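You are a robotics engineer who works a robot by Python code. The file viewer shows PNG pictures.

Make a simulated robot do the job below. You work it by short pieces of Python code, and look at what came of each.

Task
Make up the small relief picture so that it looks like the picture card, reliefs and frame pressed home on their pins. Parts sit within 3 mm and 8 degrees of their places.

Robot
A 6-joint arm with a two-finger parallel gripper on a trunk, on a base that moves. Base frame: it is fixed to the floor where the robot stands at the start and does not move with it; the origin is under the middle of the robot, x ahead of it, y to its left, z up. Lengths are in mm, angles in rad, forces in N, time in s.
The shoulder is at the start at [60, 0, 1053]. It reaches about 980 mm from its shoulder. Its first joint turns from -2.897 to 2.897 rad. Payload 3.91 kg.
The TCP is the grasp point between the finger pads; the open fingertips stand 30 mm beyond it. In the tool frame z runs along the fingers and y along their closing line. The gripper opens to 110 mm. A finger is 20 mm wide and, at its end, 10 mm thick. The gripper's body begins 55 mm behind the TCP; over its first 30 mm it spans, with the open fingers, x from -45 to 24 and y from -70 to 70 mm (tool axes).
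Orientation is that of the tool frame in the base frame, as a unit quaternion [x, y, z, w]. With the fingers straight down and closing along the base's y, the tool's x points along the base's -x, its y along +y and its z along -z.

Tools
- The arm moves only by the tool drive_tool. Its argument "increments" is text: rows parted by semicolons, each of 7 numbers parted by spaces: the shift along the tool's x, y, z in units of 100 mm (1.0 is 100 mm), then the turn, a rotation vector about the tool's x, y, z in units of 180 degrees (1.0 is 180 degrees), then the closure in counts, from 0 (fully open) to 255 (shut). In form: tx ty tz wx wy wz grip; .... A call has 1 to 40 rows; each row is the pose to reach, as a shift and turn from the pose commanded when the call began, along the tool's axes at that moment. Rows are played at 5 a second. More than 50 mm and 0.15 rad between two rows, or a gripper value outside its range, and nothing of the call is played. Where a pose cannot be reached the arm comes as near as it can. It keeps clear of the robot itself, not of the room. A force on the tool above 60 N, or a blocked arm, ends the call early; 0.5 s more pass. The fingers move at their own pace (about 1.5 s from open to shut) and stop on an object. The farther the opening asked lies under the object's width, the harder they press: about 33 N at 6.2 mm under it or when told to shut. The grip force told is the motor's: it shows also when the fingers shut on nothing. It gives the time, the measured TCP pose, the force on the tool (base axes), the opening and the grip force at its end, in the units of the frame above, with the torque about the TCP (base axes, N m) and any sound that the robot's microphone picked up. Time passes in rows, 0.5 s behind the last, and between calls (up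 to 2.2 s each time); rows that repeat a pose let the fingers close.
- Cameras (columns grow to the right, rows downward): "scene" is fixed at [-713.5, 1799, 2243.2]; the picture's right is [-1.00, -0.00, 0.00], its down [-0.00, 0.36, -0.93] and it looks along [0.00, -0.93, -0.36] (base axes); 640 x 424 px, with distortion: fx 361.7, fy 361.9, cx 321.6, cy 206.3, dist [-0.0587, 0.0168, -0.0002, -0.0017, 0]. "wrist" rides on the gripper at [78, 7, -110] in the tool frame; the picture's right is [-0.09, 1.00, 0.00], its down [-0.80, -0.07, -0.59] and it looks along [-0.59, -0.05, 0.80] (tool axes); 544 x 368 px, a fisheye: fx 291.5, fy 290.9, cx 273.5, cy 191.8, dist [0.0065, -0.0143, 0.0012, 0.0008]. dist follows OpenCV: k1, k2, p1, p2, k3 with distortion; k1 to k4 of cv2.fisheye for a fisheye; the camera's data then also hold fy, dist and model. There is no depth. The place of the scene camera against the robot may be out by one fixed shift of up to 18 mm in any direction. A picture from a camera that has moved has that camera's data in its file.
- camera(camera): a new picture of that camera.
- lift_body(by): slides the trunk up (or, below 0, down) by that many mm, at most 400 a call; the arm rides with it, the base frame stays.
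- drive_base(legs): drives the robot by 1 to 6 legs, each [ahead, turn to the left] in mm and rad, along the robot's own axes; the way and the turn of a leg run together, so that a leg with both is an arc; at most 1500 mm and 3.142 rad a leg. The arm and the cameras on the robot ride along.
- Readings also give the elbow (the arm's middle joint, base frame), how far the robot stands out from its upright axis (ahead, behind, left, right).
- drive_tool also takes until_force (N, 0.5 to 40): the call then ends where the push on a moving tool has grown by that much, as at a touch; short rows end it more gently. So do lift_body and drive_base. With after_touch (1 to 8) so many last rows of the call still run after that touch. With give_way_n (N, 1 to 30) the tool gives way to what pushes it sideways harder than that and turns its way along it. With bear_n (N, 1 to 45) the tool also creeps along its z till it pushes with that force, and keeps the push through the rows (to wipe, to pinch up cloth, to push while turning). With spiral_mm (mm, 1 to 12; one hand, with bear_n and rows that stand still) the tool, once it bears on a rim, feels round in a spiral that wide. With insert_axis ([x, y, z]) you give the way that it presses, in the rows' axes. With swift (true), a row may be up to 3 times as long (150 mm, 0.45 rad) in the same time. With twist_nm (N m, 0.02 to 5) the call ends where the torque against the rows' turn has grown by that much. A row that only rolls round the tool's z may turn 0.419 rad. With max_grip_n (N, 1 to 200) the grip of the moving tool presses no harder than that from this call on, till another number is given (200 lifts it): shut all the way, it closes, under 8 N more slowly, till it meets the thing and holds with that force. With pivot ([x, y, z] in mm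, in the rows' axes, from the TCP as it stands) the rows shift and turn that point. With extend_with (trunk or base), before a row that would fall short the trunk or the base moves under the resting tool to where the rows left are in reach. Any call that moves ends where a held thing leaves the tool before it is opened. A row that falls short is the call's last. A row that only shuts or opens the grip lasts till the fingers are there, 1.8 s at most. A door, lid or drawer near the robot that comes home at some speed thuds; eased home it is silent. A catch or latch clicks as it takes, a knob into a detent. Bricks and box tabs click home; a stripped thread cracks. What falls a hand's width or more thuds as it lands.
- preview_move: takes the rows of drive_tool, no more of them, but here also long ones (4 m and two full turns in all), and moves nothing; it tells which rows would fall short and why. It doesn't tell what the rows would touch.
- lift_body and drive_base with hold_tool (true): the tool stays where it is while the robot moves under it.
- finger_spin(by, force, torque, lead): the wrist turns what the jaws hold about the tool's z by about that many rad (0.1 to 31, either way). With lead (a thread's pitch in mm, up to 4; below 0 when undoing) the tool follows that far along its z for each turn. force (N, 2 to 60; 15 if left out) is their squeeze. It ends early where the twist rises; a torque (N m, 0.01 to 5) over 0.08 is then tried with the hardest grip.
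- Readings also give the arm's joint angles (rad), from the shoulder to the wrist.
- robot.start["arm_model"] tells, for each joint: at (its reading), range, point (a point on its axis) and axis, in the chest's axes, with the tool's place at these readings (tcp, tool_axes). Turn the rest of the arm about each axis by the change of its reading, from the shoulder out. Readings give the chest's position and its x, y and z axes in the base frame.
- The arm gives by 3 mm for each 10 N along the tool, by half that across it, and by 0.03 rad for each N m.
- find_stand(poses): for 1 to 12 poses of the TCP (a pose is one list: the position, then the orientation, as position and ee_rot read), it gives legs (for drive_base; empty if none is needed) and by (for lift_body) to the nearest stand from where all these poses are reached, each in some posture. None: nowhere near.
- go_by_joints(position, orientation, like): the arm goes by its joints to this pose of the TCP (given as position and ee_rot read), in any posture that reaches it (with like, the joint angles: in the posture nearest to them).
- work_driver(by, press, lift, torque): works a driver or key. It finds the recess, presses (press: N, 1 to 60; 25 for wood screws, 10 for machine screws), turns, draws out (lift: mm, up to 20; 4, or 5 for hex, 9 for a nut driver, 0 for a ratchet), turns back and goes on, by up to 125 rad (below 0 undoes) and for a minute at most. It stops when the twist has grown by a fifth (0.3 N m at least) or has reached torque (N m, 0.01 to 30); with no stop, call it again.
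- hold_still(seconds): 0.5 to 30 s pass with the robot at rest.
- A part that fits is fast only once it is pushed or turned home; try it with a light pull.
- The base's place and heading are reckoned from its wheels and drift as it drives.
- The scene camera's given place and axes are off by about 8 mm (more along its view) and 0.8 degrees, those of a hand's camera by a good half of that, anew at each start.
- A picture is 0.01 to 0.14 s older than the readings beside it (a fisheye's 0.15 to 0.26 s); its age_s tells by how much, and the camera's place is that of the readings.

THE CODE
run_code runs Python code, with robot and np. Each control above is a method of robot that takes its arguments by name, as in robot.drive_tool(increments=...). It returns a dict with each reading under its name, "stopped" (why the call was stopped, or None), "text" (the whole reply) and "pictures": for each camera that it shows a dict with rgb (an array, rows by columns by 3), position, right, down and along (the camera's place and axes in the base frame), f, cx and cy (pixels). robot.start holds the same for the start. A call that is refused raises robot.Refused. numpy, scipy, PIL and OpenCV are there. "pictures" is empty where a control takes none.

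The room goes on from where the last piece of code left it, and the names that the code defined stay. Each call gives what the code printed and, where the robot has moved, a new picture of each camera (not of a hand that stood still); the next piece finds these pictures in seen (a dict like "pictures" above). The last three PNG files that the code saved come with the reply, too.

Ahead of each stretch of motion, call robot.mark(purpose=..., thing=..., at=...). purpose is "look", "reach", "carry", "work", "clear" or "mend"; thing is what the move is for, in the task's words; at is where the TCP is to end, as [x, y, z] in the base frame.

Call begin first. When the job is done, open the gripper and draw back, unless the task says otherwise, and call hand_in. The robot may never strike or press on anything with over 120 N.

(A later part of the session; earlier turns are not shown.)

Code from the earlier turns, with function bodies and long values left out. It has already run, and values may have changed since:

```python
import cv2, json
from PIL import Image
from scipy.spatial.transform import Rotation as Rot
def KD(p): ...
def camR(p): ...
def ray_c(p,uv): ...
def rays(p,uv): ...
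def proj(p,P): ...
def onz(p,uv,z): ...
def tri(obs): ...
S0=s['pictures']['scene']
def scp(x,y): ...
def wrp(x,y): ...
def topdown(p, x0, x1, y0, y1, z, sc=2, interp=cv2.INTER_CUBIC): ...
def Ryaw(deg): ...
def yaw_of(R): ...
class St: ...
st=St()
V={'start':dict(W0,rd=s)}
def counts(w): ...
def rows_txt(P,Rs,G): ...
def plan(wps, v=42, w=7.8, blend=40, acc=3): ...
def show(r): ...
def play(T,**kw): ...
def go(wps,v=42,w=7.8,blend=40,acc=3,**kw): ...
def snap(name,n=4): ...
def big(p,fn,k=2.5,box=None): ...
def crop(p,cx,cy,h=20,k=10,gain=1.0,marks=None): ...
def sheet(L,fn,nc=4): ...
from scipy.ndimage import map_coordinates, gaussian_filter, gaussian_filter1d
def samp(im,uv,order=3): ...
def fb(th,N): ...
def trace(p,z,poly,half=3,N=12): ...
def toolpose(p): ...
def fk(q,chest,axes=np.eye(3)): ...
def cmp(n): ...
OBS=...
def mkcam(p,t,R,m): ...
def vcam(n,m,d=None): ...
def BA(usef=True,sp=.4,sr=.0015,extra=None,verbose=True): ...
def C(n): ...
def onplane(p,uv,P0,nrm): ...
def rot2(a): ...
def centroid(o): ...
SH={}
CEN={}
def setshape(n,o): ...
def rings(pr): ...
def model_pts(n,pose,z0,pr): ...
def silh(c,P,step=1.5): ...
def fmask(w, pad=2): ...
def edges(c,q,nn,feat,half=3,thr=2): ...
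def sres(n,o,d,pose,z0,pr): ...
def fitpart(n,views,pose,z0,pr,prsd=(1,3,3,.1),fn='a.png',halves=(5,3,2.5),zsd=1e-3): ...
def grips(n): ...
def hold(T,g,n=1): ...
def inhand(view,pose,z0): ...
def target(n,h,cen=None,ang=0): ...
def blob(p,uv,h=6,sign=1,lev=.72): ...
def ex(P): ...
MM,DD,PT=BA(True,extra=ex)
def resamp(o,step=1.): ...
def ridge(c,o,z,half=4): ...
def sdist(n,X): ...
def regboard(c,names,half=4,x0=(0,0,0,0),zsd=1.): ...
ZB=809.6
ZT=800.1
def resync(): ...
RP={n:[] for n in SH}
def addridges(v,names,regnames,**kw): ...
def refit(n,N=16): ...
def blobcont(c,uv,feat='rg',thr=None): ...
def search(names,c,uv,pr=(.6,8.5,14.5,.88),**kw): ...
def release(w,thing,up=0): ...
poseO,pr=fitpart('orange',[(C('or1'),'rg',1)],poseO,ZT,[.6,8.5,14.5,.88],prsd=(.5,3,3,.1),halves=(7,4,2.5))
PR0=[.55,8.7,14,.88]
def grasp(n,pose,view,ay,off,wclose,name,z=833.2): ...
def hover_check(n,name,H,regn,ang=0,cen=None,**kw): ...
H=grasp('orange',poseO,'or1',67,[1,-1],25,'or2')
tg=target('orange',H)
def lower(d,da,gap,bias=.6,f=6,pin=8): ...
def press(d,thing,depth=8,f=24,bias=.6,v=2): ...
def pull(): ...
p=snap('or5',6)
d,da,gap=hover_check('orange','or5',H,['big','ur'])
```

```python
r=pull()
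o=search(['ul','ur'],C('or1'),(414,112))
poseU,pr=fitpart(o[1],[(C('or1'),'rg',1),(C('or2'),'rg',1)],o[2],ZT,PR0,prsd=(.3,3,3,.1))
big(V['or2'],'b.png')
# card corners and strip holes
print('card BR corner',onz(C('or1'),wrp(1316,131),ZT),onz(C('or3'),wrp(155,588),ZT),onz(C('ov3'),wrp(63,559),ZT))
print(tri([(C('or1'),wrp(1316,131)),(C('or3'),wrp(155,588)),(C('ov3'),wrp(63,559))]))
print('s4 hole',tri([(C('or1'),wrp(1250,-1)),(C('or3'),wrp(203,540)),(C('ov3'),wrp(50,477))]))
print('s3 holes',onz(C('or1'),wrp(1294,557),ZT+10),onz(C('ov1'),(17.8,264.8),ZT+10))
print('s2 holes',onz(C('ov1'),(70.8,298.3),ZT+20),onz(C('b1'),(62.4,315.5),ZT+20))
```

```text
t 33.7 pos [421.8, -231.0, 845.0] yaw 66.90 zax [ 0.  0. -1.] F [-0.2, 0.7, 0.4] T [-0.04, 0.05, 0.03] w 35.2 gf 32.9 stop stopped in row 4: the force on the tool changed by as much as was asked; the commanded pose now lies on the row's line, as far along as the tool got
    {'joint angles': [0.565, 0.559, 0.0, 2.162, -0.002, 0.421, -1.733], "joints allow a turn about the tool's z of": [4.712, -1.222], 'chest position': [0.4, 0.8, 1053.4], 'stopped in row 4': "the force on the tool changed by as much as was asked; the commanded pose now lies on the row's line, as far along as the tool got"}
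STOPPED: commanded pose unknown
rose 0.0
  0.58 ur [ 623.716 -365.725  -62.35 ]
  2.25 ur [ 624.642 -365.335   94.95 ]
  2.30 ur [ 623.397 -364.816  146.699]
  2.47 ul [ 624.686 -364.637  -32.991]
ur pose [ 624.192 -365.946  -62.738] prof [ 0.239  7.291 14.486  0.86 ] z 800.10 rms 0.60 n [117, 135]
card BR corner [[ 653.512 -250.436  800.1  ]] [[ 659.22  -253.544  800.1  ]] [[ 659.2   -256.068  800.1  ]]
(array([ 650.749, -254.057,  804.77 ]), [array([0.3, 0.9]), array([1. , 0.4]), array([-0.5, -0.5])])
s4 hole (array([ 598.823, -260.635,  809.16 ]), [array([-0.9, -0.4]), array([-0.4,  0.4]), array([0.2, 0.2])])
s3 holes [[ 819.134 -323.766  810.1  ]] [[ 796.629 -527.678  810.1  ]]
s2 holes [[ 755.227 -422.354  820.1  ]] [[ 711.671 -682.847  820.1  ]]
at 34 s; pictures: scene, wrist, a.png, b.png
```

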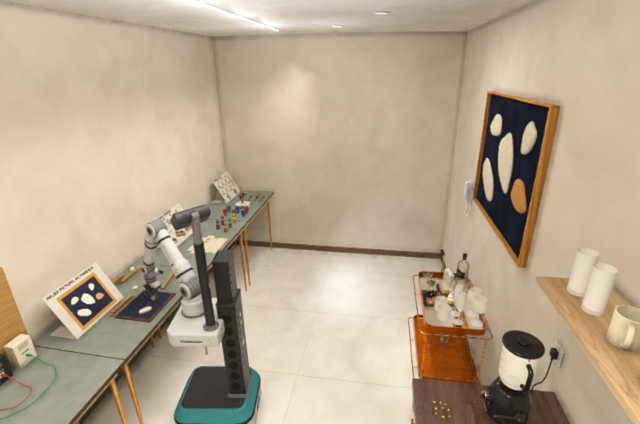

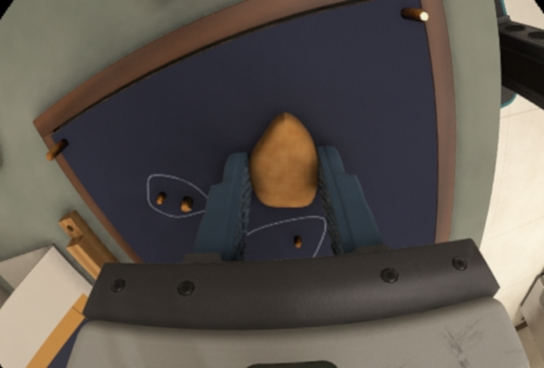

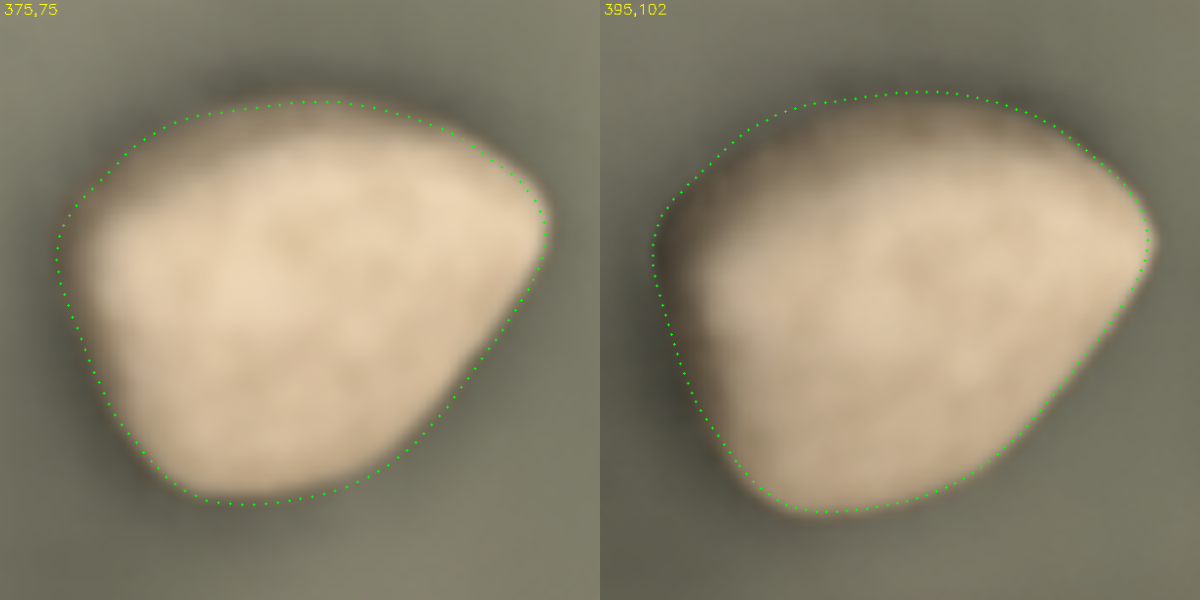

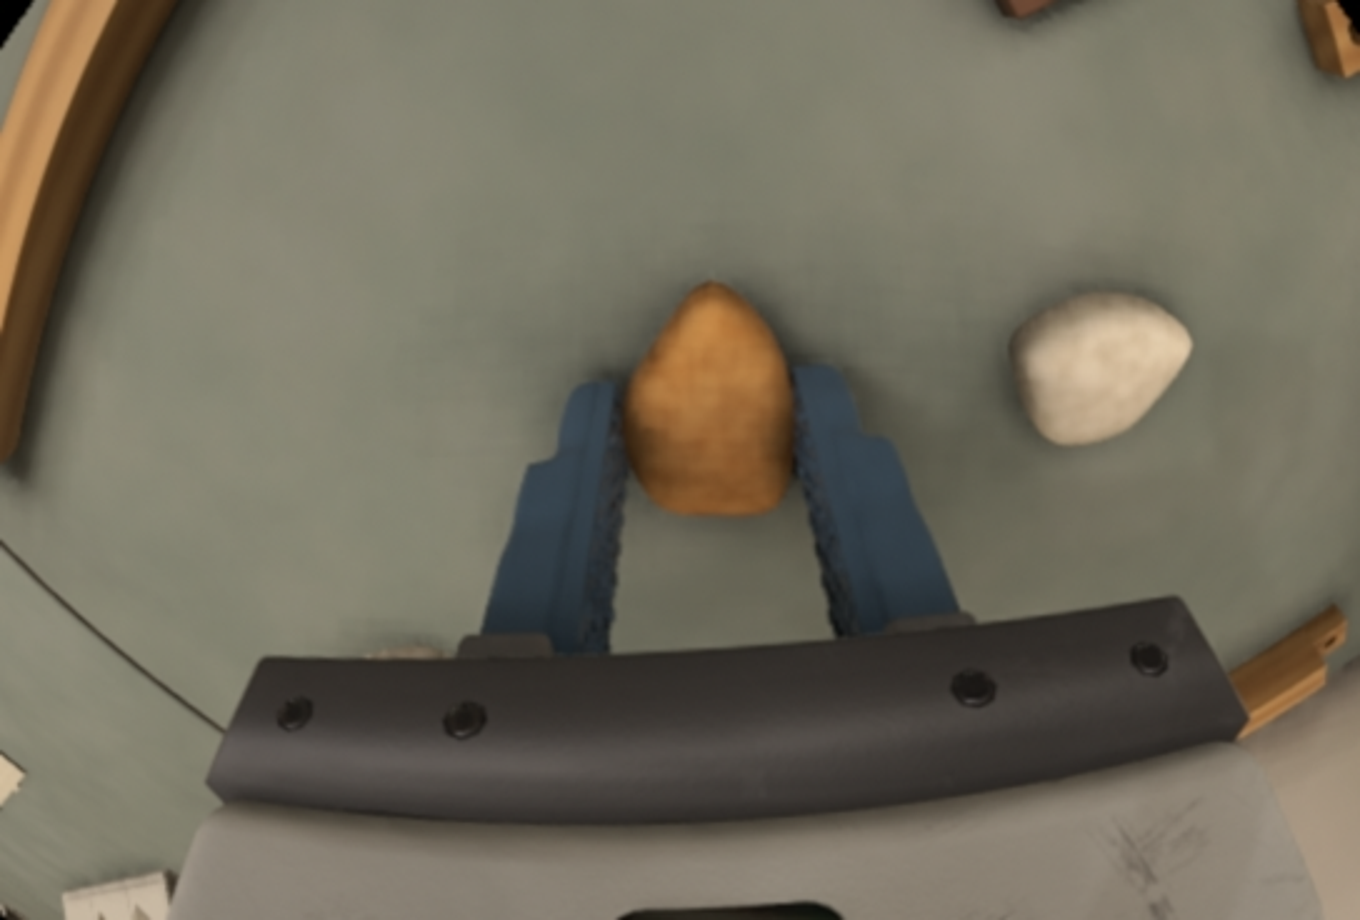

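```python
for v in ('or3','or4'): addridges(v,['ur'],['big','ur'])
refit('ur'); print(CEN['ur'])
ev=np.array([np.cos(np.radians(-9.4)),np.sin(np.radians(-9.4)),0]); eu=np.array([ev[1],-ev[0],0])
print('card top corners',onplane(S0,scp(382,368),onz(S0,scp(495,510),800)[0],eu),onplane(S0,scp(170,517),onz(S0,scp(308,676),800)[0],eu))
release(53,'orange relief')
gy=121+poseU[2]; g=poseU[:2]+rot2(gy)@[-2,-1]
robot.mark(purpose='reach',thing='small white relief',at=[g[0],g[1],833.2])
r=go([[st.p[0],st.p[1],892,st.yaw],[g[0],g[1],892,gy],[g[0],g[1],872,gy]],blend=30)
p=snap('ur1',8); cmp('ur1'); big(p,'b.png')
poseU,pr=fitpart('ur',[(C('ur1'),'rg',1)],poseU,ZT,PR0,prsd=(.5,3,3,.1),halves=(7,4,2.5))
```

```text
board shift [-1.143  1.498  0.07   0.35 ] med 0.08 {'big': 48, 'ur': 82}
board shift [ 0.909  2.006 -0.221 -0.14 ] med 0.08 {'big': 67, 'ur': 79}
[ 492.652 -242.404]
card top corners [[ 785.915 -247.667 1058.984]] [[ 850.984  161.483 1053.886]]
t 34.4 pos [424.3, -230.9, 843.2] yaw 66.90 zax [ 0.  0. -1.] F [-0.5, -0.5, -0.2] T [-0.01, -0.03, -0.01] w 53.2 gf 0.1 stop None
    {'mean force': [-0.3, -0.32, -0.18], 'joint angles': [0.565, 0.56, 0.0, 2.159, -0.002, 0.422, -1.731], "joints allow a turn about the tool's z of": [4.712, -1.222], 'chest position': [0.4, 0.8, 1053.4]}
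t 37.0 pos [624.2, -368.3, 872.7] yaw 58.57 zax [ 0.  0. -1.] F [0.3, 0.7, 0.2] T [0.0, 0.03, -0.01] w 53.2 gf 0.0 stop None
    {'joint angles': [0.578, 0.949, 0.0, 1.222, 0.0, 0.97, -1.6], "joints allow a turn about the tool's z of": [4.538, -1.396], 'chest position': [0.6, 0.8, 1053.4]}
ur1 cmd (array([ 623.99 , -368.173,  872.   ]), np.float64(58.262086334370004)) 
 cam [ 625.712 -368.178  871.606] 58.54 [ 0.002 -0.    -1.   ] 
 fk  [ 625.115 -367.332  872.969] 58.56 [ 0. -0. -1.] 
 rd  [624.2, -368.3, 872.7] 58.57 [ 0.  0. -1.]
ur pose [ 625.761 -366.162  -64.198] prof [ 0.453  7.993 11.709  0.86 ] z 800.10 rms 0.24 n [123]
at 37 s; pictures: scene, wrist, b.png, a.png
```

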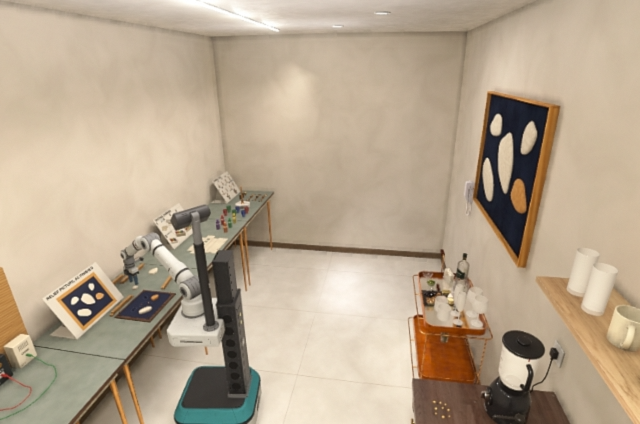

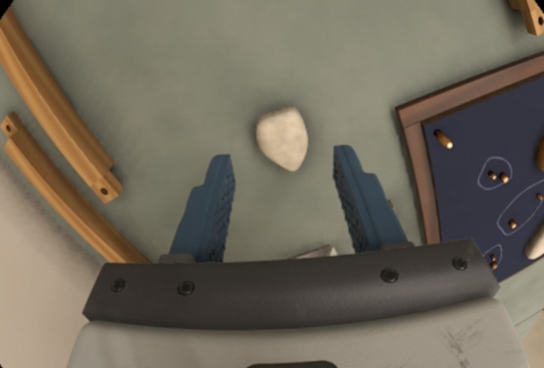

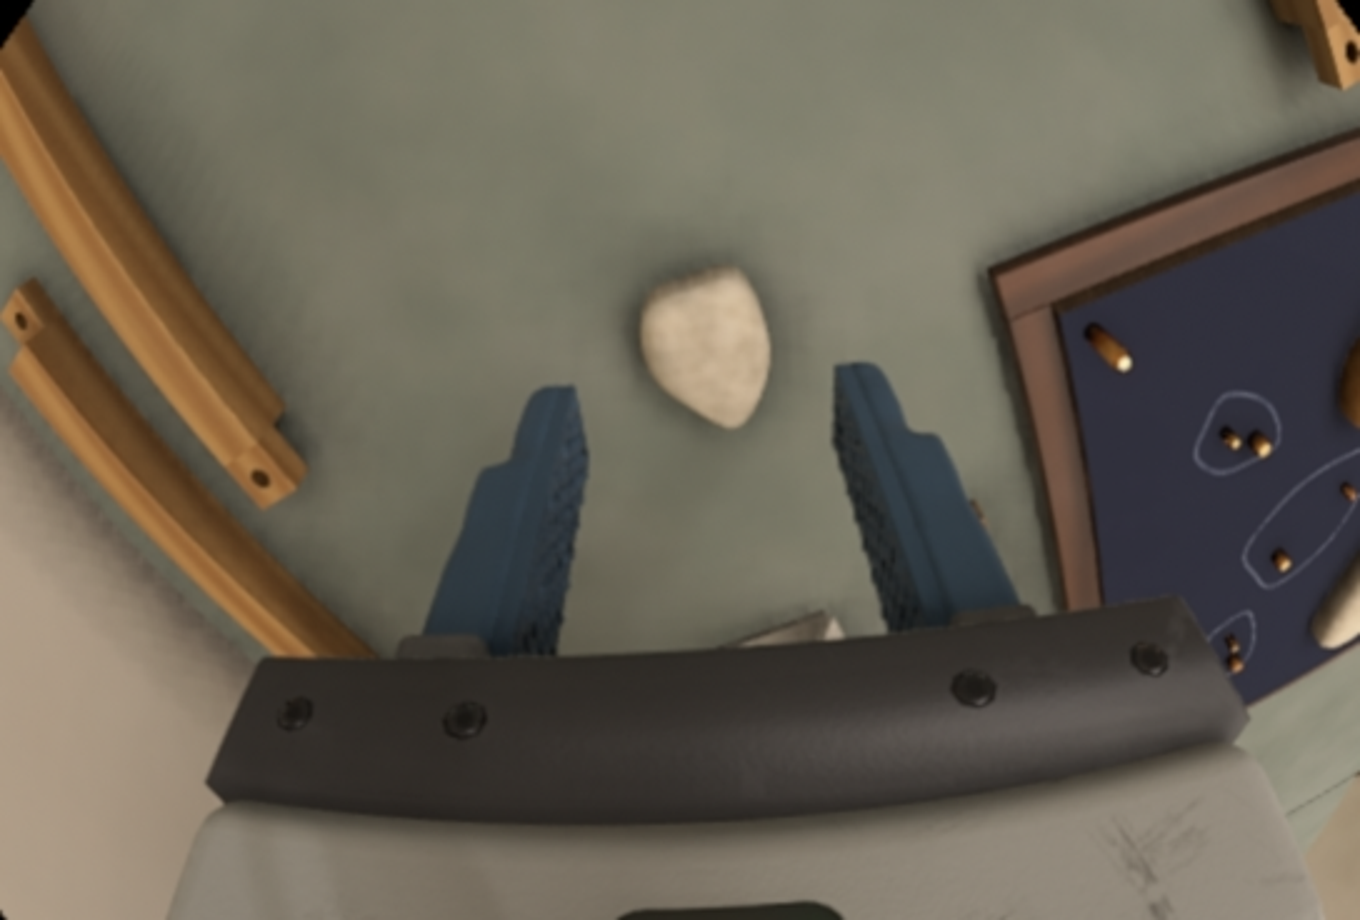

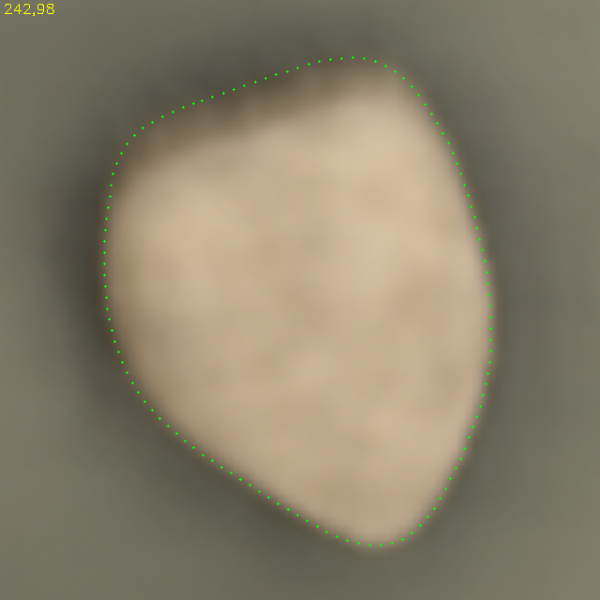

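```python
H=grasp('ur',poseU,'ur1',121,[-2,-1],22,'ur2',z=833); tg=target('ur',H); print(H,tg)
assert st.last['width']>29 and st.last['grip_force']>25
robot.mark(purpose='carry',thing='small white relief',at=list(tg[:3]))
r=go([[st.p[0],st.p[1],885,st.yaw],[tg[0],tg[1],885,tg[3]-3],[tg[0],tg[1],tg[2]+17,tg[3]]],blend=25)
p=snap('ur3',8); cmp('ur3'); big(p,'b.png')
d,da,gap=hover_check('ur','ur3',H,['big','ul','ur'])
```

```text
t 38.7 pos [625.4, -368.3, 832.1] yaw 56.97 zax [-0.002 -0.001 -1.   ] F [-0.3, -0.1, -0.2] T [0.01, 0.02, -0.02] w 31.5 gf 31.0 stop None
    {'joint angles': [0.578, 1.012, 0.0, 1.218, 0.0, 0.915, -1.573], "joints allow a turn about the tool's z of": [4.538, -1.396], 'chest position': [0.5, 0.8, 1053.4]}
ur2 cmd (array([ 624.47 , -368.381,  833.   ]), np.float64(56.802228792032736)) 
 cam [ 625.226 -370.07   831.141] 56.94 [-0.001  0.001 -1.   ] 
 fk  [ 625.175 -367.43   831.82 ] 57.01 [-0.003  0.002 -1.   ] 
 rd  [625.4, -368.3, 832.1] 56.97 [-0.002 -0.001 -1.   ]
ur pose [ 625.563 -367.535  -65.314] prof [ 0.119  7.782 14.509  0.875] z 800.10 rms 0.19 n [96]
{'off': array([2.308, 1.101]), 'dy': np.float64(122.2562632943299), 'dz': np.float64(31.040919588689462)} [ 494.815 -243.768  840.641  122.256]
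t 41.8 pos [494.8, -243.8, 856.6] yaw 122.36 zax [-0.002  0.001 -1.   ] F [-0.7, -0.1, -0.8] T [0.04, 0.0, 0.0] w 31.4 gf 31.5 stop None
    {'joint angles': [0.511, 0.632, 0.0, 1.941, 0.0, 0.571, -2.646], "joints allow a turn about the tool's z of": [5.585, -0.349], 'chest position': [0.4, 0.7, 1053.4]}
ur3 cmd (array([ 494.815, -243.768,  857.641]), np.float64(122.2562632943299)) 
 cam [ 494.479 -243.6    858.431] 122.23 [-0.     0.003 -1.   ] 
 fk  [ 494.287 -242.438  857.515] 122.33 [-0.002  0.001 -1.   ] 
 rd  [494.8, -243.8, 856.6] 122.36 [-0.002  0.001 -1.   ]
board shift [0. 0. 0. 0.] med 0.00 {}
ur pose [ 492.557 -242.23     0.664] prof [ 0.299  8.661 14.185  0.891] z 827.39 rms 0.10 n [93]
to go: xy [ 0.096 -0.173] (along,across) [-0.197  0.012] turn -0.66 gap 17.79
at 42 s; pictures: scene, wrist, c.png, b.png, a.png
```

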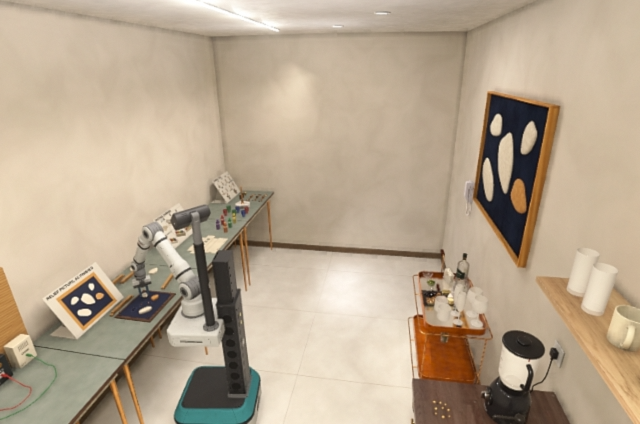

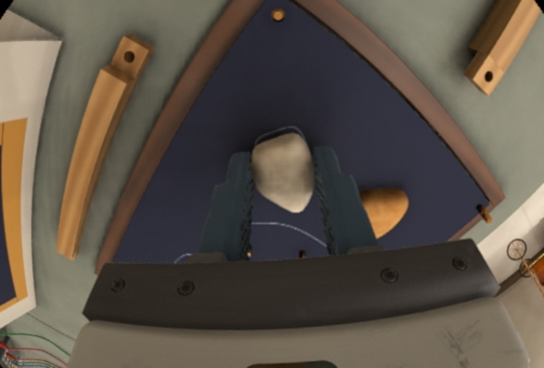

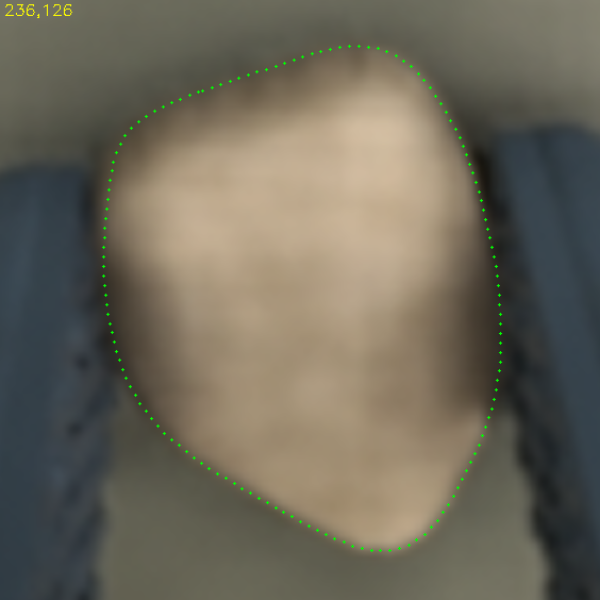

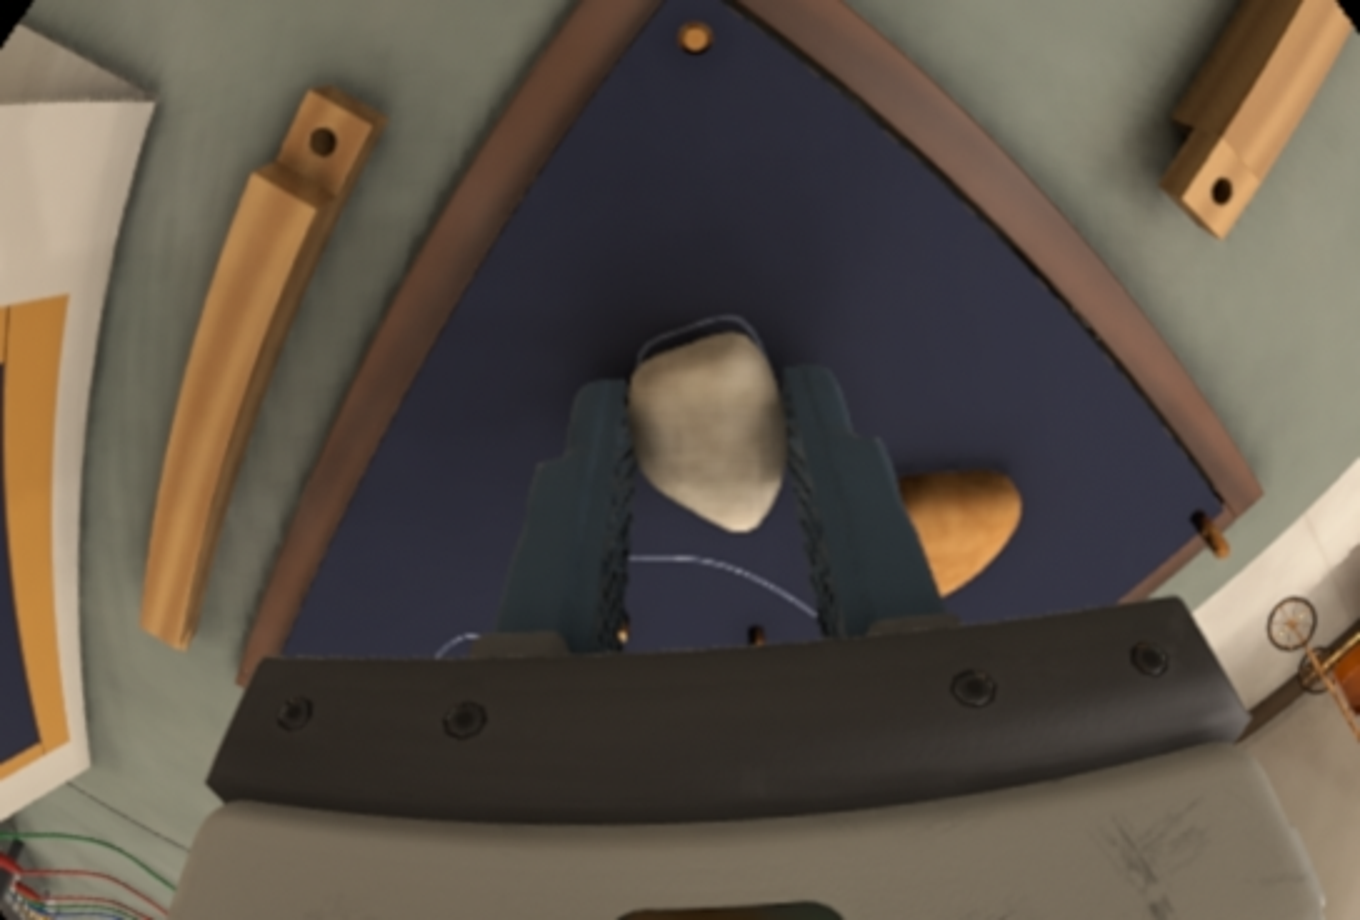

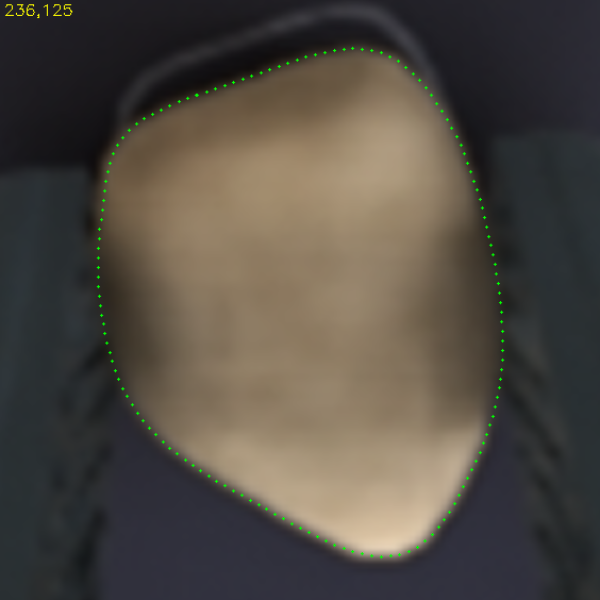

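```python
toolpose_cam=toolpose
def fused(p):
    if 'fused' in p: return p['fused']
    rd=p['rd']; t,R=toolpose_cam(p); t2,R2=fk(rd['joint angles'],rd['chest position'],rd['chest axes']); R3=Rot.from_quat(rd['ee_rot']).as_matrix()
    p['fused']=((t+t2-[.2,.8,.6]+rd['position'])/3, Rot.from_matrix(np.array([R,R2,R3])).mean(weights=[2,1,1]).as_matrix()); return p['fused']
def vcam(n,m,d=None):
    t,R=fused(V[n])
    if d is not None: t=t+d[:3]; R=Rot.from_rotvec(d[3:]).as_matrix()@R
    return mkcam(V[n],t,R,m)
def blobf(p,uv,kind,h=5):
    im=p['rgb'].astype(float)
    f={'pin':im[...,0]+.7*im[...,1],'pinc':im[...,0]-.8*im[...,2],'hole':-im[...,0]}[kind]
    t=np.arange(-h,h+.01,.2); U=np.stack(np.meshgrid(uv[0]+t,uv[1]+t),-1); I=samp(f,U); ins=np.hypot(*np.meshgrid(t,t))<=h
    lo=np.percentile(I[ins],25); I[~ins]=lo; lev=.55 if kind=='hole' else .7
    Wt=np.clip((I-lo)/(I.max()-lo)-lev,0,.12)
    n,lab=cv2.connectedComponents((Wt>0).astype(np.uint8)); Wt*=lab==lab.ravel()[I.argmax()]
    return (U*Wt[...,None]).sum((0,1))/Wt.sum()
def addobs(L,fn='a.png'):
    cr=[]
    for v,n,q,kind,*h in L:
        uv=wrp(*q) if kind is None else blobf(V[v],wrp(*q),kind,*h)
        OBS.setdefault(n,{})[v]=(*uv,.8 if kind is None else .4); cr.append(crop(V[v],*uv,12,8,marks=uv))
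    sheet(cr,fn,8)
addobs([('ur3','BR',(694,37),'pin',8),('ur3','FR',(1221,549),'pinc'),('ur3','hA',(1221,191),'hole',8),('ur3','s4R',(322,142),'hole',8),('ur3','rFR',(1265,492),None),
('ur1','BR',(1124,363),'pin'),('ur1','urB',(1265,450),'pin'),('ur1','urS',(1236,444),'pin'),('ur1','bgB',(1285,565),'pin'),('ur1','bgS',(1353,496),'pin',3),('ur1','ulB',(1238,667),'pin',3),('ur1','hA',(1351,51),'hole',7),('ur1','s2L',(260,479),'hole',6),('ur1','s3R',(20,321),'hole'),('ur1','rBR',(993,276),None),
('or3','FR',(1022,44),'pin',6),('or3','BR',(166,362),'pinc'),('or3','urB',(483,481),'pin',6),('or3','urS',(422,468),'pin'),('or3','bgS',(743,571),'pin'),('or3','s4R',(203,540),'hole'),('or3','rBR',(122,287),None),
('or1','hB',(36,420),'hole'),('ov3','s4R',(50,477),'hole',4)])
OBS['s2L']['ov1']=(70.8,298.3,.5); OBS['s3R']['ov1']=(17.8,264.8,.6)
def ex(P):
    z=np.array([P[k][2] for k in P if k[:2] in('or','ur','bg','ul','ov')]); a=P['FL']-P['FR']; b=P['BR']-P['FR']
    return np.r_[(P['hA'][2]-P['hB'][2])/.2,a[2]/.2,b[2]/.2,a@b/260/.2,(P['rFR'][2]-P['rFL'][2])/.2,(P['rFR'][2]-P['rBR'][2])/.2,(np.linalg.norm(P['hA']-P['hB'])-np.linalg.norm(a))/.3,(z-z.mean())/.2,(P['hA'][2]-P['s2L'][2])/.2,(P['s4R'][2]-P['s3R'][2])/.2]
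MMold,DDold,PTold=MM,DD,PT
MM,DD,PT=BA(True,sp=.6,extra=ex); print(np.linalg.norm(PT['FL']-PT['FR']),np.linalg.norm(PT['BR']-PT['FR']))
```

```text
cost 73.12188403496981 dof 104 
m [ 2.563 -4.948  4.772] [-2.908  5.821  1.546 -0.654] sd [0.49  0.283 0.941] [1.284 1.501 1.437 1.455] f [ 9.524 29.749  0.762]
  b1 [-0.458 -0.19  -0.708] [-0.888  0.015 -0.437]
  or1 [ 0.264 -0.302  0.259] [-0.374  0.167  0.577]
  or3 [ 0.521 -0.194 -0.947] [-0.261 -0.569  2.403]
  ov1 [-0.051  0.519  0.046] [0.416 0.782 0.828]
  ov3 [-0.13   0.554  0.906] [-0.015  0.025 -0.286]
  start [-0.101 -0.115 -0.171] [ 0.476  0.775 -0.83 ]
  ur1 [-0.357  0.04   0.985] [ 0.609  1.17  -0.715]
  ur3 [ 0.313 -0.312 -0.37 ] [ 0.789 -0.064 -1.36 ]
  hA [ 417.163 -350.743  821.05 ] [0.424 0.395 0.946]
  hB [ 416.094 -610.096  821.028] [0.677 0.622 0.96 ]
  FR [ 331.946 -278.101  829.139] [0.45  0.391 0.95 ]
  FL [374.221 -22.102 829.14 ] [0.492 0.566 0.968]
  orB [ 426.051 -221.154  818.069] [0.398 0.402 0.981]
  orS [ 415.863 -241.779  818.052] [0.399 0.425 0.981]
  urB [ 485.405 -235.16   818.088] [0.384 0.385 0.963]
  rFR [ 304.394 -298.303  805.98 ] [0.658 0.594 1.046]
  rFL [354.755   4.758 805.974] [0.656 0.874 1.062]
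  cA1 [ 426.33  -341.119  820.939] [0.651 0.62  1.153]
  cA2 [ 408.682 -341.432  820.155] [0.628 0.615 1.145]
  cB1 [ 426.594 -621.295  818.885] [2.934 2.998 4.018]
  cB2 [ 406.407 -618.003  822.32 ] [2.365 2.704 3.643]
  urS [ 497.33  -246.584  818.08 ] [0.389 0.395 0.962]
  bgB [ 479.678 -161.207  818.034] [0.436 0.402 0.975]
  bgS [ 439.964 -175.081  818.024] [0.383 0.378 0.969]
  ulB [ 508.172 -100.974  818.043] [0.54  0.527 0.98 ]
  ulS [ 508.768 -120.374  818.044] [0.54  0.445 0.981]
  BR [ 532.619 -311.148  829.17 ] [0.375 0.419 0.953]
  s4R [ 597.372 -259.868  809.299] [0.568 0.489 1.087]
  s2L [ 750.692 -420.206  821.058] [1.03  0.719 0.967]
  s3R [ 794.537 -524.914  809.305] [1.414 1.036 1.104]
  rBR [ 551.468 -338.836  805.96 ] [0.603 0.631 1.051]
259.46596946051346 203.37590379143919
at 42 s; pictures: a.png
```

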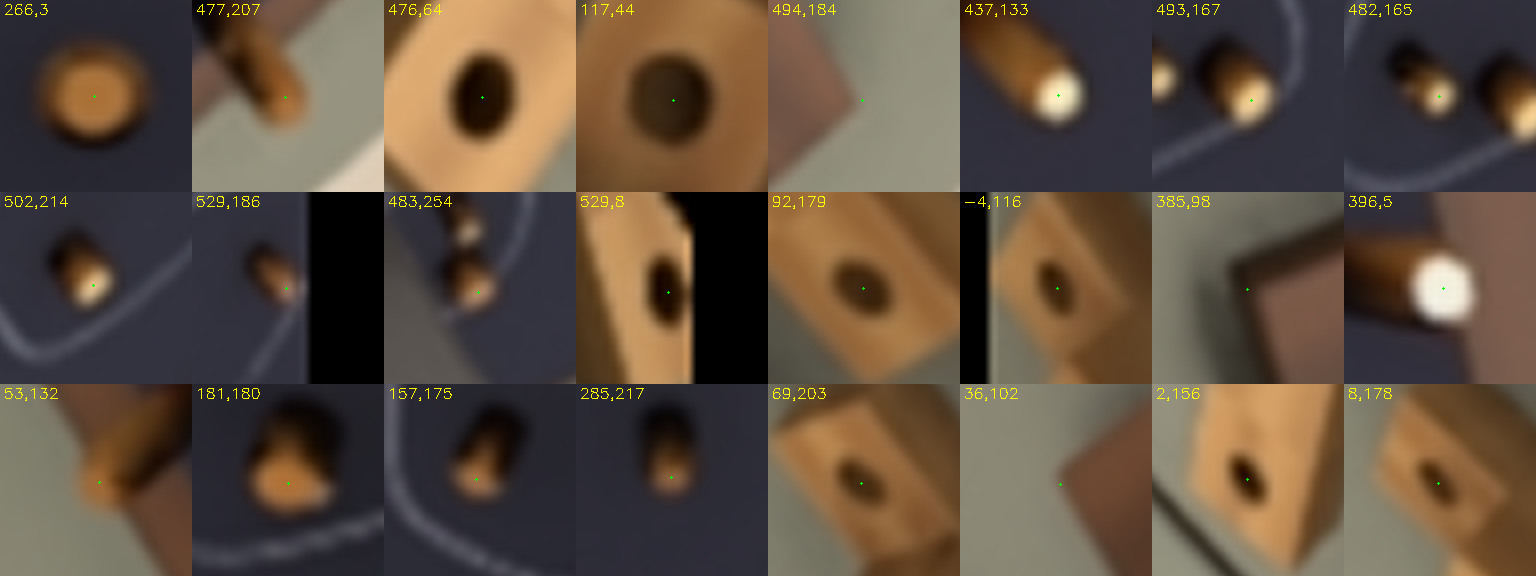

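```python
def rigid(A,B):
    A=np.array(A)[:,:2];B=np.array(B)[:,:2];a=A-A.mean(0);b=B-B.mean(0)
    th=np.degrees(np.arctan2((a[:,0]*b[:,1]-a[:,1]*b[:,0]).sum(),(a*b).sum())); return th,(lambda P:(np.array(P)[...,:2]-A.mean(0))@rot2(th).T+B.mean(0))
ks=['orB','orS','urB','urS','bgB','bgS','ulS']; th,tf=rigid([PTold[k] for k in ks],[PT[k] for k in ks]); print(th)
for n in list(SH): setshape(n,tf(SH[n]+CEN[n]))
def ridge(c,o,z,half=4):
    q=proj(c,np.c_[o,np.full(len(o),z)]); d=np.roll(q,-1,0)-np.roll(q,1,0); d/=np.linalg.norm(d,axis=1)[:,None]; nn=np.c_[d[:,1],-d[:,0]]
    im=c['rgb'].astype(float); t=np.arange(-half,half+.01,.1); uv=q[:,None]+nn[:,None]*t[None,:,None]
    I=samp(gaussian_filter(im[...,1],.5),uv); I-=np.percentile(I,25,axis=1)[:,None]; pk=I.max(1); Wt=np.clip(I-.5*pk[:,None],0,None)
    tt=(Wt*t).sum(1)/(Wt.sum(1)+1e-9); e=q+nn*tt[:,None]
    ok=(pk>12)&(Wt[:,0]==0)&(Wt[:,-1]==0)&(samp(im[...,0]-im[...,2],uv,1).max(1)<7)&(samp(fmask(c['rd']['width']).astype(float),uv,1).max(1)<.01)&(e[:,0]>4)&(e[:,0]<539)&(e[:,1]>4)&(e[:,1]<363)
    return e[ok]
VIS={'b1':list(SH),'ov3':['big','orange','ul','ur'],'or3':['big','ur'],'ur1':['big','ur','ul']}
EE={v:{n:ridge(C(v),resamp(SH[n],.5)+CEN[n],811,3.5) for n in ns} for v,ns in VIS.items()}
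def build(zb):
    e=[]
    for n in list(SH):
        RP[n]=[onz(C(v),EE[v][n],zb)[:,:2] for v in EE if n in EE[v] and len(EE[v][n])]; refit(n); e.append(sdist(n,np.vstack(RP[n])-CEN[n]))
    return np.mean(np.minimum(np.abs(np.concatenate(e)),1))
zs=np.arange(809,813.1,.5); es=[build(z) for z in zs]; print(dict(zip(zs,np.round(es,3))))
ZB=float(zs[np.argmin(es)]); build(ZB); print(ZB,CEN)
for v in ('ov2','or2','ur2','ov5','or5'): print(v,fused(V[v])[0])
ps,_=fitpart('ur',[(C('ur2'),'rg',1)],poseU,ZT,PR0,prsd=(.5,3,3,.1),fn=None); H=inhand('ur2',ps,ZT); print(H)
d,da,gap=hover_check('ur','ur3',H,['big','ul','ur'])
d0,da0,gap0=hover_check('ur','ur3',H,[])
c=C('ur3'); Image.fromarray(crop(c,280,190,80,6,1.6,marks=np.vstack([proj(c,np.c_[SH[n]+CEN[n],np.full(len(SH[n]),ZB)]) for n in('big','ur')]))).save('b.png')
```

```text
0.14411068305530852
{np.float64(809.0): np.float64(0.335), np.float64(809.5): np.float64(0.291), np.float64(810.0): np.float64(0.231), np.float64(810.5): np.float64(0.114), np.float64(811.0): np.float64(0.153), np.float64(811.5): np.float64(0.258), np.float64(812.0): np.float64(0.312), np.float64(812.5): np.float64(0.343), np.float64(813.0): np.float64(0.364)}
810.5 {'oval': array([424.924, -95.52 ]), 'big': array([ 459.875, -168.118]), 'orange': array([ 420.86, -231.61]), 'ul': array([ 508.761, -110.698]), 'ur': array([ 491.523, -240.933])}
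ov2 [ 335.613 -415.619  832.884]
or2 [ 574.335 -439.004  833.338]
ur2 [ 625.2   -368.867  831.487]
ov5 [ 420.702 -101.24   844.476]
or5 [ 422.199 -230.409  844.988]
ur pose [ 625.621 -366.183  -65.942] prof [ 0.407  7.286 14.869  0.862] z 800.10 rms 0.21 n [98]
{'off': array([2.479, 1.11 ]), 'dy': np.float64(122.9101219208357), 'dz': np.float64(31.386844679394244)}
board shift [ 0.422  0.141 -0.024  1.884] med 0.07 {'big': 51, 'ur': 27}
ur pose [ 492.773 -242.424   -0.133] prof [ 0.493  8.475 14.76   0.882] z 825.56 rms 0.12 n [94]
to go: xy [-0.861  1.616] (along,across) [ 1.826 -0.133] turn 0.11 gap 13.18
board shift [0. 0. 0. 0.] med 0.00 {}
ur pose [ 492.773 -242.424   -0.133] prof [ 0.493  8.475 14.76   0.882] z 825.56 rms 0.12 n [94]
to go: xy [-1.251  1.491] (along,across) [1.928 0.264] turn 0.13 gap 15.06
at 42 s; pictures: a.png, b.png
```

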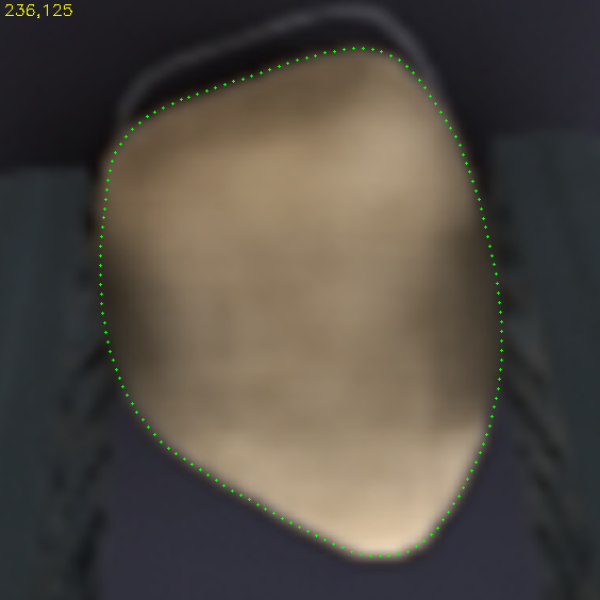

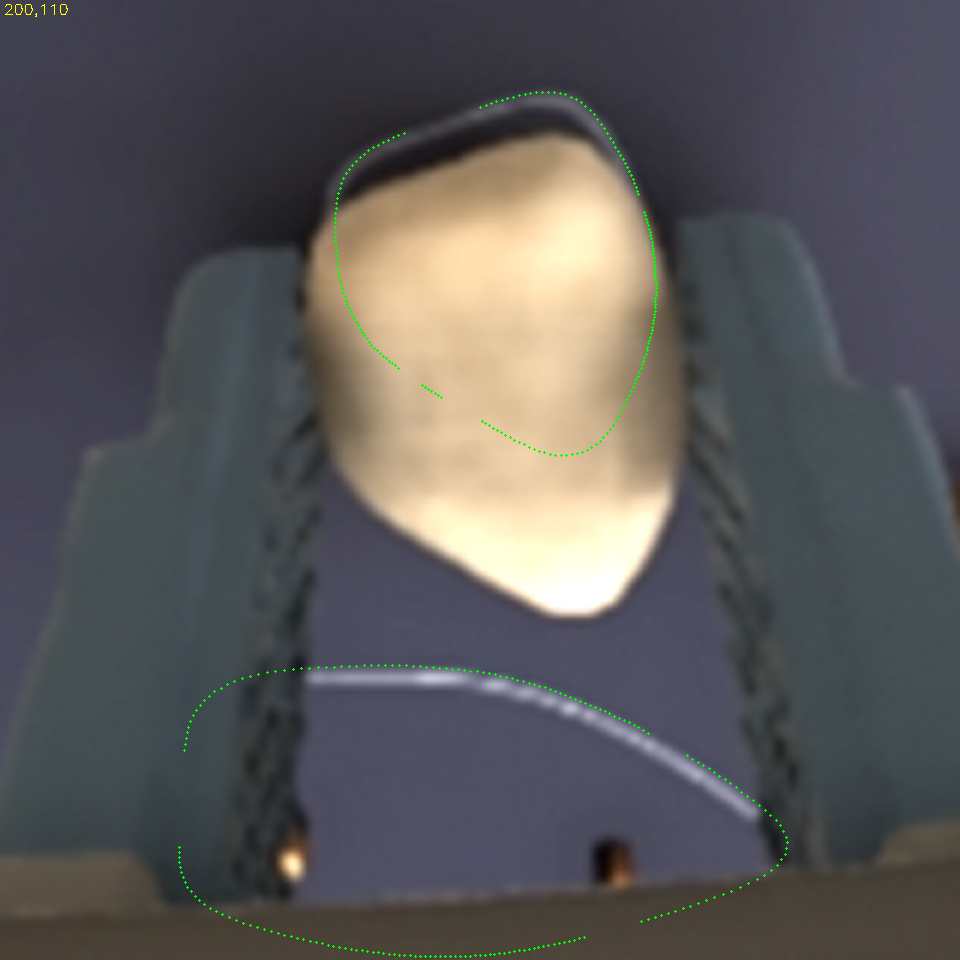

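```python
ZT=798.9
ps,_=fitpart('ur',[(C('ur2'),'rg',1)],poseU,ZT,PR0,prsd=(.5,3,3,.1),fn=None); H=inhand('ur2',ps,ZT); print(H)
d,da,gap=hover_check('ur','ur3',H,['big','ul','ur'])
r=lower(d,da,gap,bias=0,pin=6.5)
p=snap('ur4',6); cmp('ur4')
d,da,gap=hover_check('ur','ur4',H,['big','ul'])
def regpins(v,names,kind='pinc',h=7):
    c=C(v); P=np.array([PT[k] for k in names]); U=np.array([blobf(c,u,kind,h) for u in proj(c,P)]); return U
print(regpins('ur4',['BR','FR'])-proj(C('ur4'),[PT['BR'],PT['FR']]))
```

```text
ur pose [ 625.939 -365.674  -65.92 ] prof [ 0.465  7.595 15.314  0.862] z 798.90 rms 0.21 n [97]
{'off': array([3.079, 1.121]), 'dy': np.float64(122.8880354500599), 'dz': np.float64(32.58684467939429)}
board shift [ 0.422  0.141 -0.024  1.884] med 0.07 {'big': 51, 'ur': 27}
ur pose [ 492.425 -241.91    -0.171] prof [ 0.561  8.562 15.15   0.885] z 824.36 rms 0.13 n [93]
to go: xy [-0.512  1.102] (along,across) [ 1.205 -0.154] turn 0.15 gap 11.98
t 43.3 pos [493.9, -242.1, 845.3] yaw 122.26 zax [-0.004  0.002 -1.   ] F [-1.0, 1.6, 0.3] T [0.08, 0.06, -0.02] w 31.4 gf 31.1 stop None
    {'joint angles': [0.511, 0.656, 0.0, 1.943, 0.003, 0.545, -2.646], "joints allow a turn about the tool's z of": [5.585, -0.349], 'chest position': [0.3, 1.0, 1053.4]}
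ur4 cmd (array([ 494.303, -242.666,  844.666]), np.float64(122.40317537399213)) 
 cam [ 494.408 -243.103  843.883] 122.13 [-0.001  0.003 -1.   ] 
 fk  [ 493.907 -241.666  845.239] 122.18 [-0.001  0.002 -1.   ] 
 rd  [493.9, -242.1, 845.3] 122.26 [-0.004  0.002 -1.   ]
board shift [ 0.155  1.762 -0.147  0.08 ] med 0.06 {'big': 49}
ur pose [ 491.513 -240.468   -0.618] prof [ 0.611  8.405 14.887  0.883] z 812.02 rms 0.15 n [93]
to go: xy [-0.03   1.203] (along,across) [ 1.034 -0.615] turn 0.47 gap 1.44
[[-1.215  0.614]
 [-1.351 -1.824]]
at 43 s; pictures: scene, wrist, a.png
```

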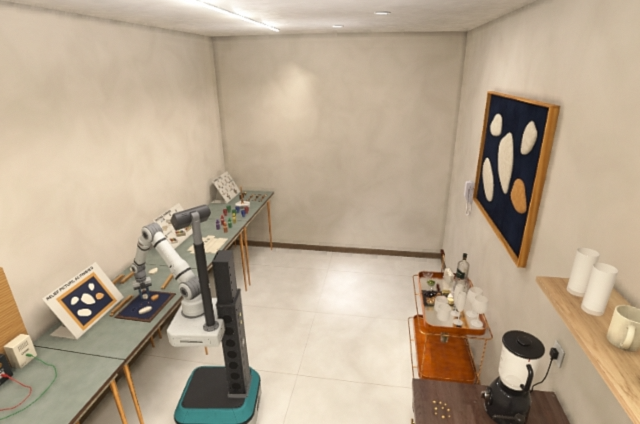

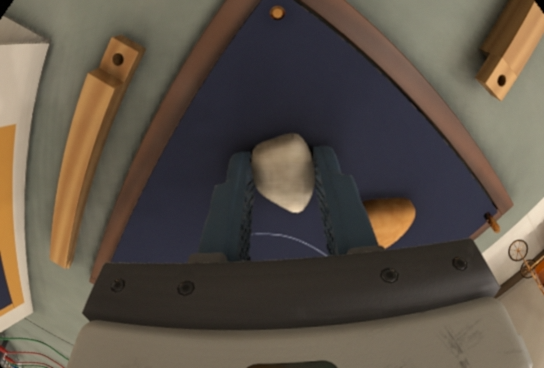

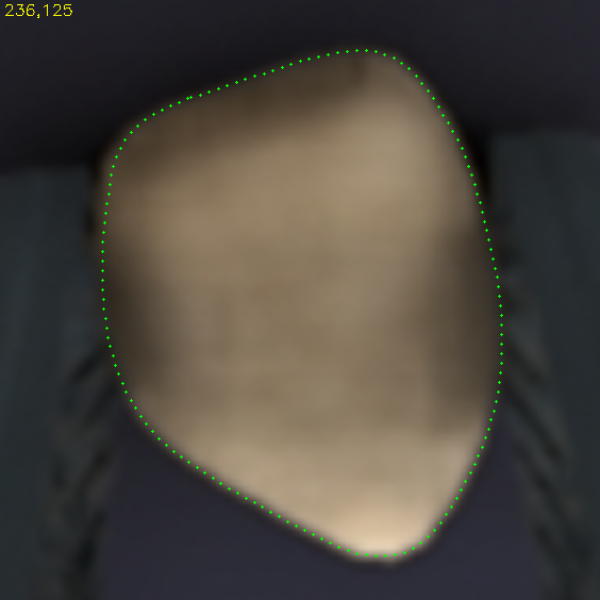

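```python
r=press(np.zeros(2),'small white relief',depth=3,bias=0)
print(fused(snap('ur5',2))[0])
if r.get('heard'): r=pull()
# short strip beside the board
c=C('ur3'); print('s4 top corners',onz(c,[wrp(253,175),wrp(317,207),wrp(142,628),wrp(181,648)],821))
c=C('b1'); print('s4 lap corners',onz(c,[wrp(527,647),wrp(971,620)],809.4))
print(onz(C('or1'),wrp(1294,557),809.4),onz(C('b1'),(62.4,315.5),821))
```

```text
t 45.5 pos [493.1, -242.7, 842.5] yaw 122.61 zax [ 0.001 -0.003 -1.   ] F [-2.7, 1.5, 3.0] T [0.06, 0.06, 0.06] w 31.4 gf 30.9 stop stopped in row 8: the force on the tool changed by as much as was asked; the commanded pose now lies on the row's line, as far along as the tool got
    {'joint angles': [0.508, 0.66, 0.0, 1.944, -0.002, 0.538, -2.648], "joints allow a turn about the tool's z of": [5.585, -0.349], 'chest position': [0.0, 0.9, 1053.2], 'heard': 'snap', 'stopped in row 8': "the force on the tool changed by as much as was asked; the commanded pose now lies on the row's line, as far along as the tool got"}
STOPPED: commanded pose unknown
sank 1.8 heard snap
[ 493.444 -242.488  842.615]
t 47.1 pos [492.3, -242.7, 842.9] yaw 122.51 zax [ 0.004 -0.005 -1.   ] F [0.6, 0.1, 0.6] T [0.01, 0.01, 0.01] w 31.4 gf 30.8 stop stopped in row 6: the force on the tool changed by as much as was asked; the commanded pose now lies on the row's line, as far along as the tool got
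    {'joint angles': [0.51, 0.656, 0.0, 1.948, 0.0, 0.534, -2.648], "joints allow a turn about the tool's z of": [5.585, -0.349], 'chest position': [0.4, 0.9, 1053.5], 'heard': 'pop', 'stopped in row 6': "the force on the tool changed by as much as was asked; the commanded pose now lies on the row's line, as far along as the tool got"}
STOPPED: commanded pose unknown
rose 0.7
s4 top corners [[ 607.193 -251.461  821.   ]
 [ 589.886 -249.744  821.   ]
 [ 637.192  -69.112  821.   ]
 [ 619.324  -68.369  821.   ]]
s4 lap corners [[ 587.746 -265.598  809.4  ]
 [ 623.627  -50.448  809.4  ]]
[[ 821.467 -322.717  809.4  ]] [[ 709.468 -677.556  821.   ]]
at 47 s; pictures: scene, wrist
```

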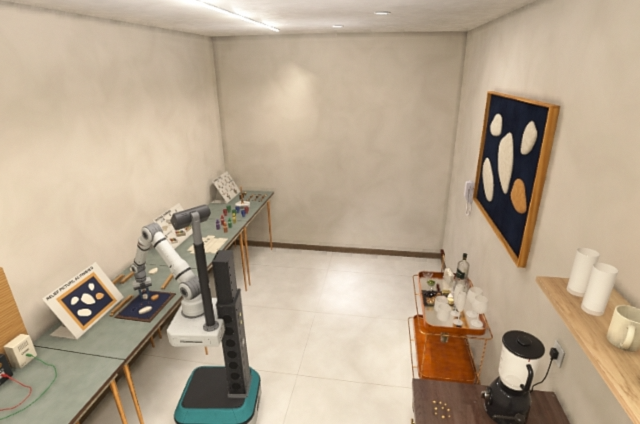

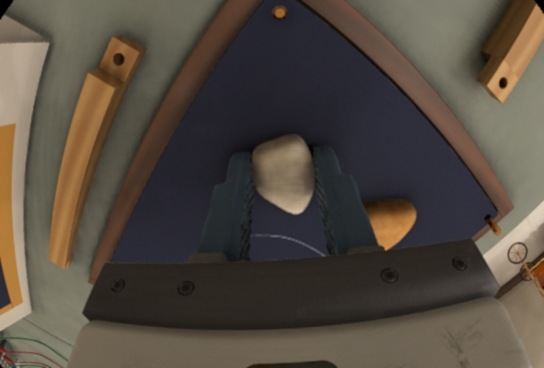

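```python
snap('ur6',4)
robot.mark(purpose='mend',thing='small white relief',at=[494,-242.5,842.6])
r=go([[st.p[0],st.p[1],st.p[2]+13,st.yaw]],v=4,acc=2)
p=snap('ur7',6); cmp('ur7')
d,da,gap=hover_check('ur','ur7',H,['big','ul','ur'])
sheet([crop(V[k],283,175,60,4,1.4) for k in('ur3','ur4','ur5','ur6','ur7')],'b.png',3)
for k in ('ur3','ur4','ur5','ur6','ur7'):
    c=C(k);t,R=c['tool'];y=yaw_of(R); ps,_=fitpart('ur',[(c,'rb',1)],np.r_[t[:2]+rot2(y)@H['off'],y-H['dy']],t[2]-H['dz'],PR0,prsd=(.5,3,3,.1),fn=None); print(k,R.T@(np.r_[ps[:2],t[2]-H['dz']]-t))
```

```text
t 48.6 pos [494.5, -242.8, 856.8] yaw 122.51 zax [ 0.004 -0.005 -1.   ] F [0.3, 0.4, -1.3] T [-0.02, 0.0, -0.01] w 31.4 gf 31.2 stop None
    {'joint angles': [0.51, 0.632, 0.0, 1.946, 0.0, 0.56, -2.648], "joints allow a turn about the tool's z of": [5.585, -0.349], 'chest position': [0.4, 0.8, 1053.4]}
ur7 cmd (array([ 494.303, -242.666,  856.551]), np.float64(122.40317537399213)) 
 cam [ 494.347 -242.403  854.929] 122.54 [ 0.002 -0.001 -1.   ] 
 fk  [ 494.329 -241.811  856.388] 122.50 [ 0.003 -0.002 -1.   ] 
 rd  [494.5, -242.8, 856.8] 122.51 [ 0.004 -0.005 -1.   ]
board shift [-0.131  0.239 -0.163  2.027] med 0.07 {'big': 50, 'ur': 31}
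ur pose [ 491.647 -239.997   -0.76 ] prof [ 0.711  8.547 14.929  0.892] z 823.25 rms 0.14 n [95]
to go: xy [-0.471 -0.801] (along,across) [-0.422  0.828] turn 0.60 gap 10.73
ur pose [ 492.425 -241.91    -0.171] prof [ 0.561  8.562 15.15   0.885] z 824.36 rms 0.13 n [93]
ur3 [-2.798  0.966 32.595]
ur pose [ 491.513 -240.468   -0.618] prof [ 0.611  8.405 14.887  0.883] z 812.02 rms 0.15 n [93]
ur4 [-2.986  0.998 32.597]
ur pose [ 490.572 -239.7     -0.604] prof [ 0.698  8.512 14.756  0.891] z 810.03 rms 0.16 n [94]
ur5 [-3.922  0.896 32.584]
ur pose [ 490.395 -239.89    -0.892] prof [ 0.79   8.399 14.236  0.9  ] z 810.70 rms 0.15 n [93]
ur6 [-4.053  0.897 32.568]
ur pose [ 491.647 -239.997   -0.76 ] prof [ 0.711  8.547 14.929  0.892] z 823.25 rms 0.14 n [95]
ur7 [-3.752  0.893 32.573]
at 49 s; pictures: scene, wrist, a.png, b.png
```

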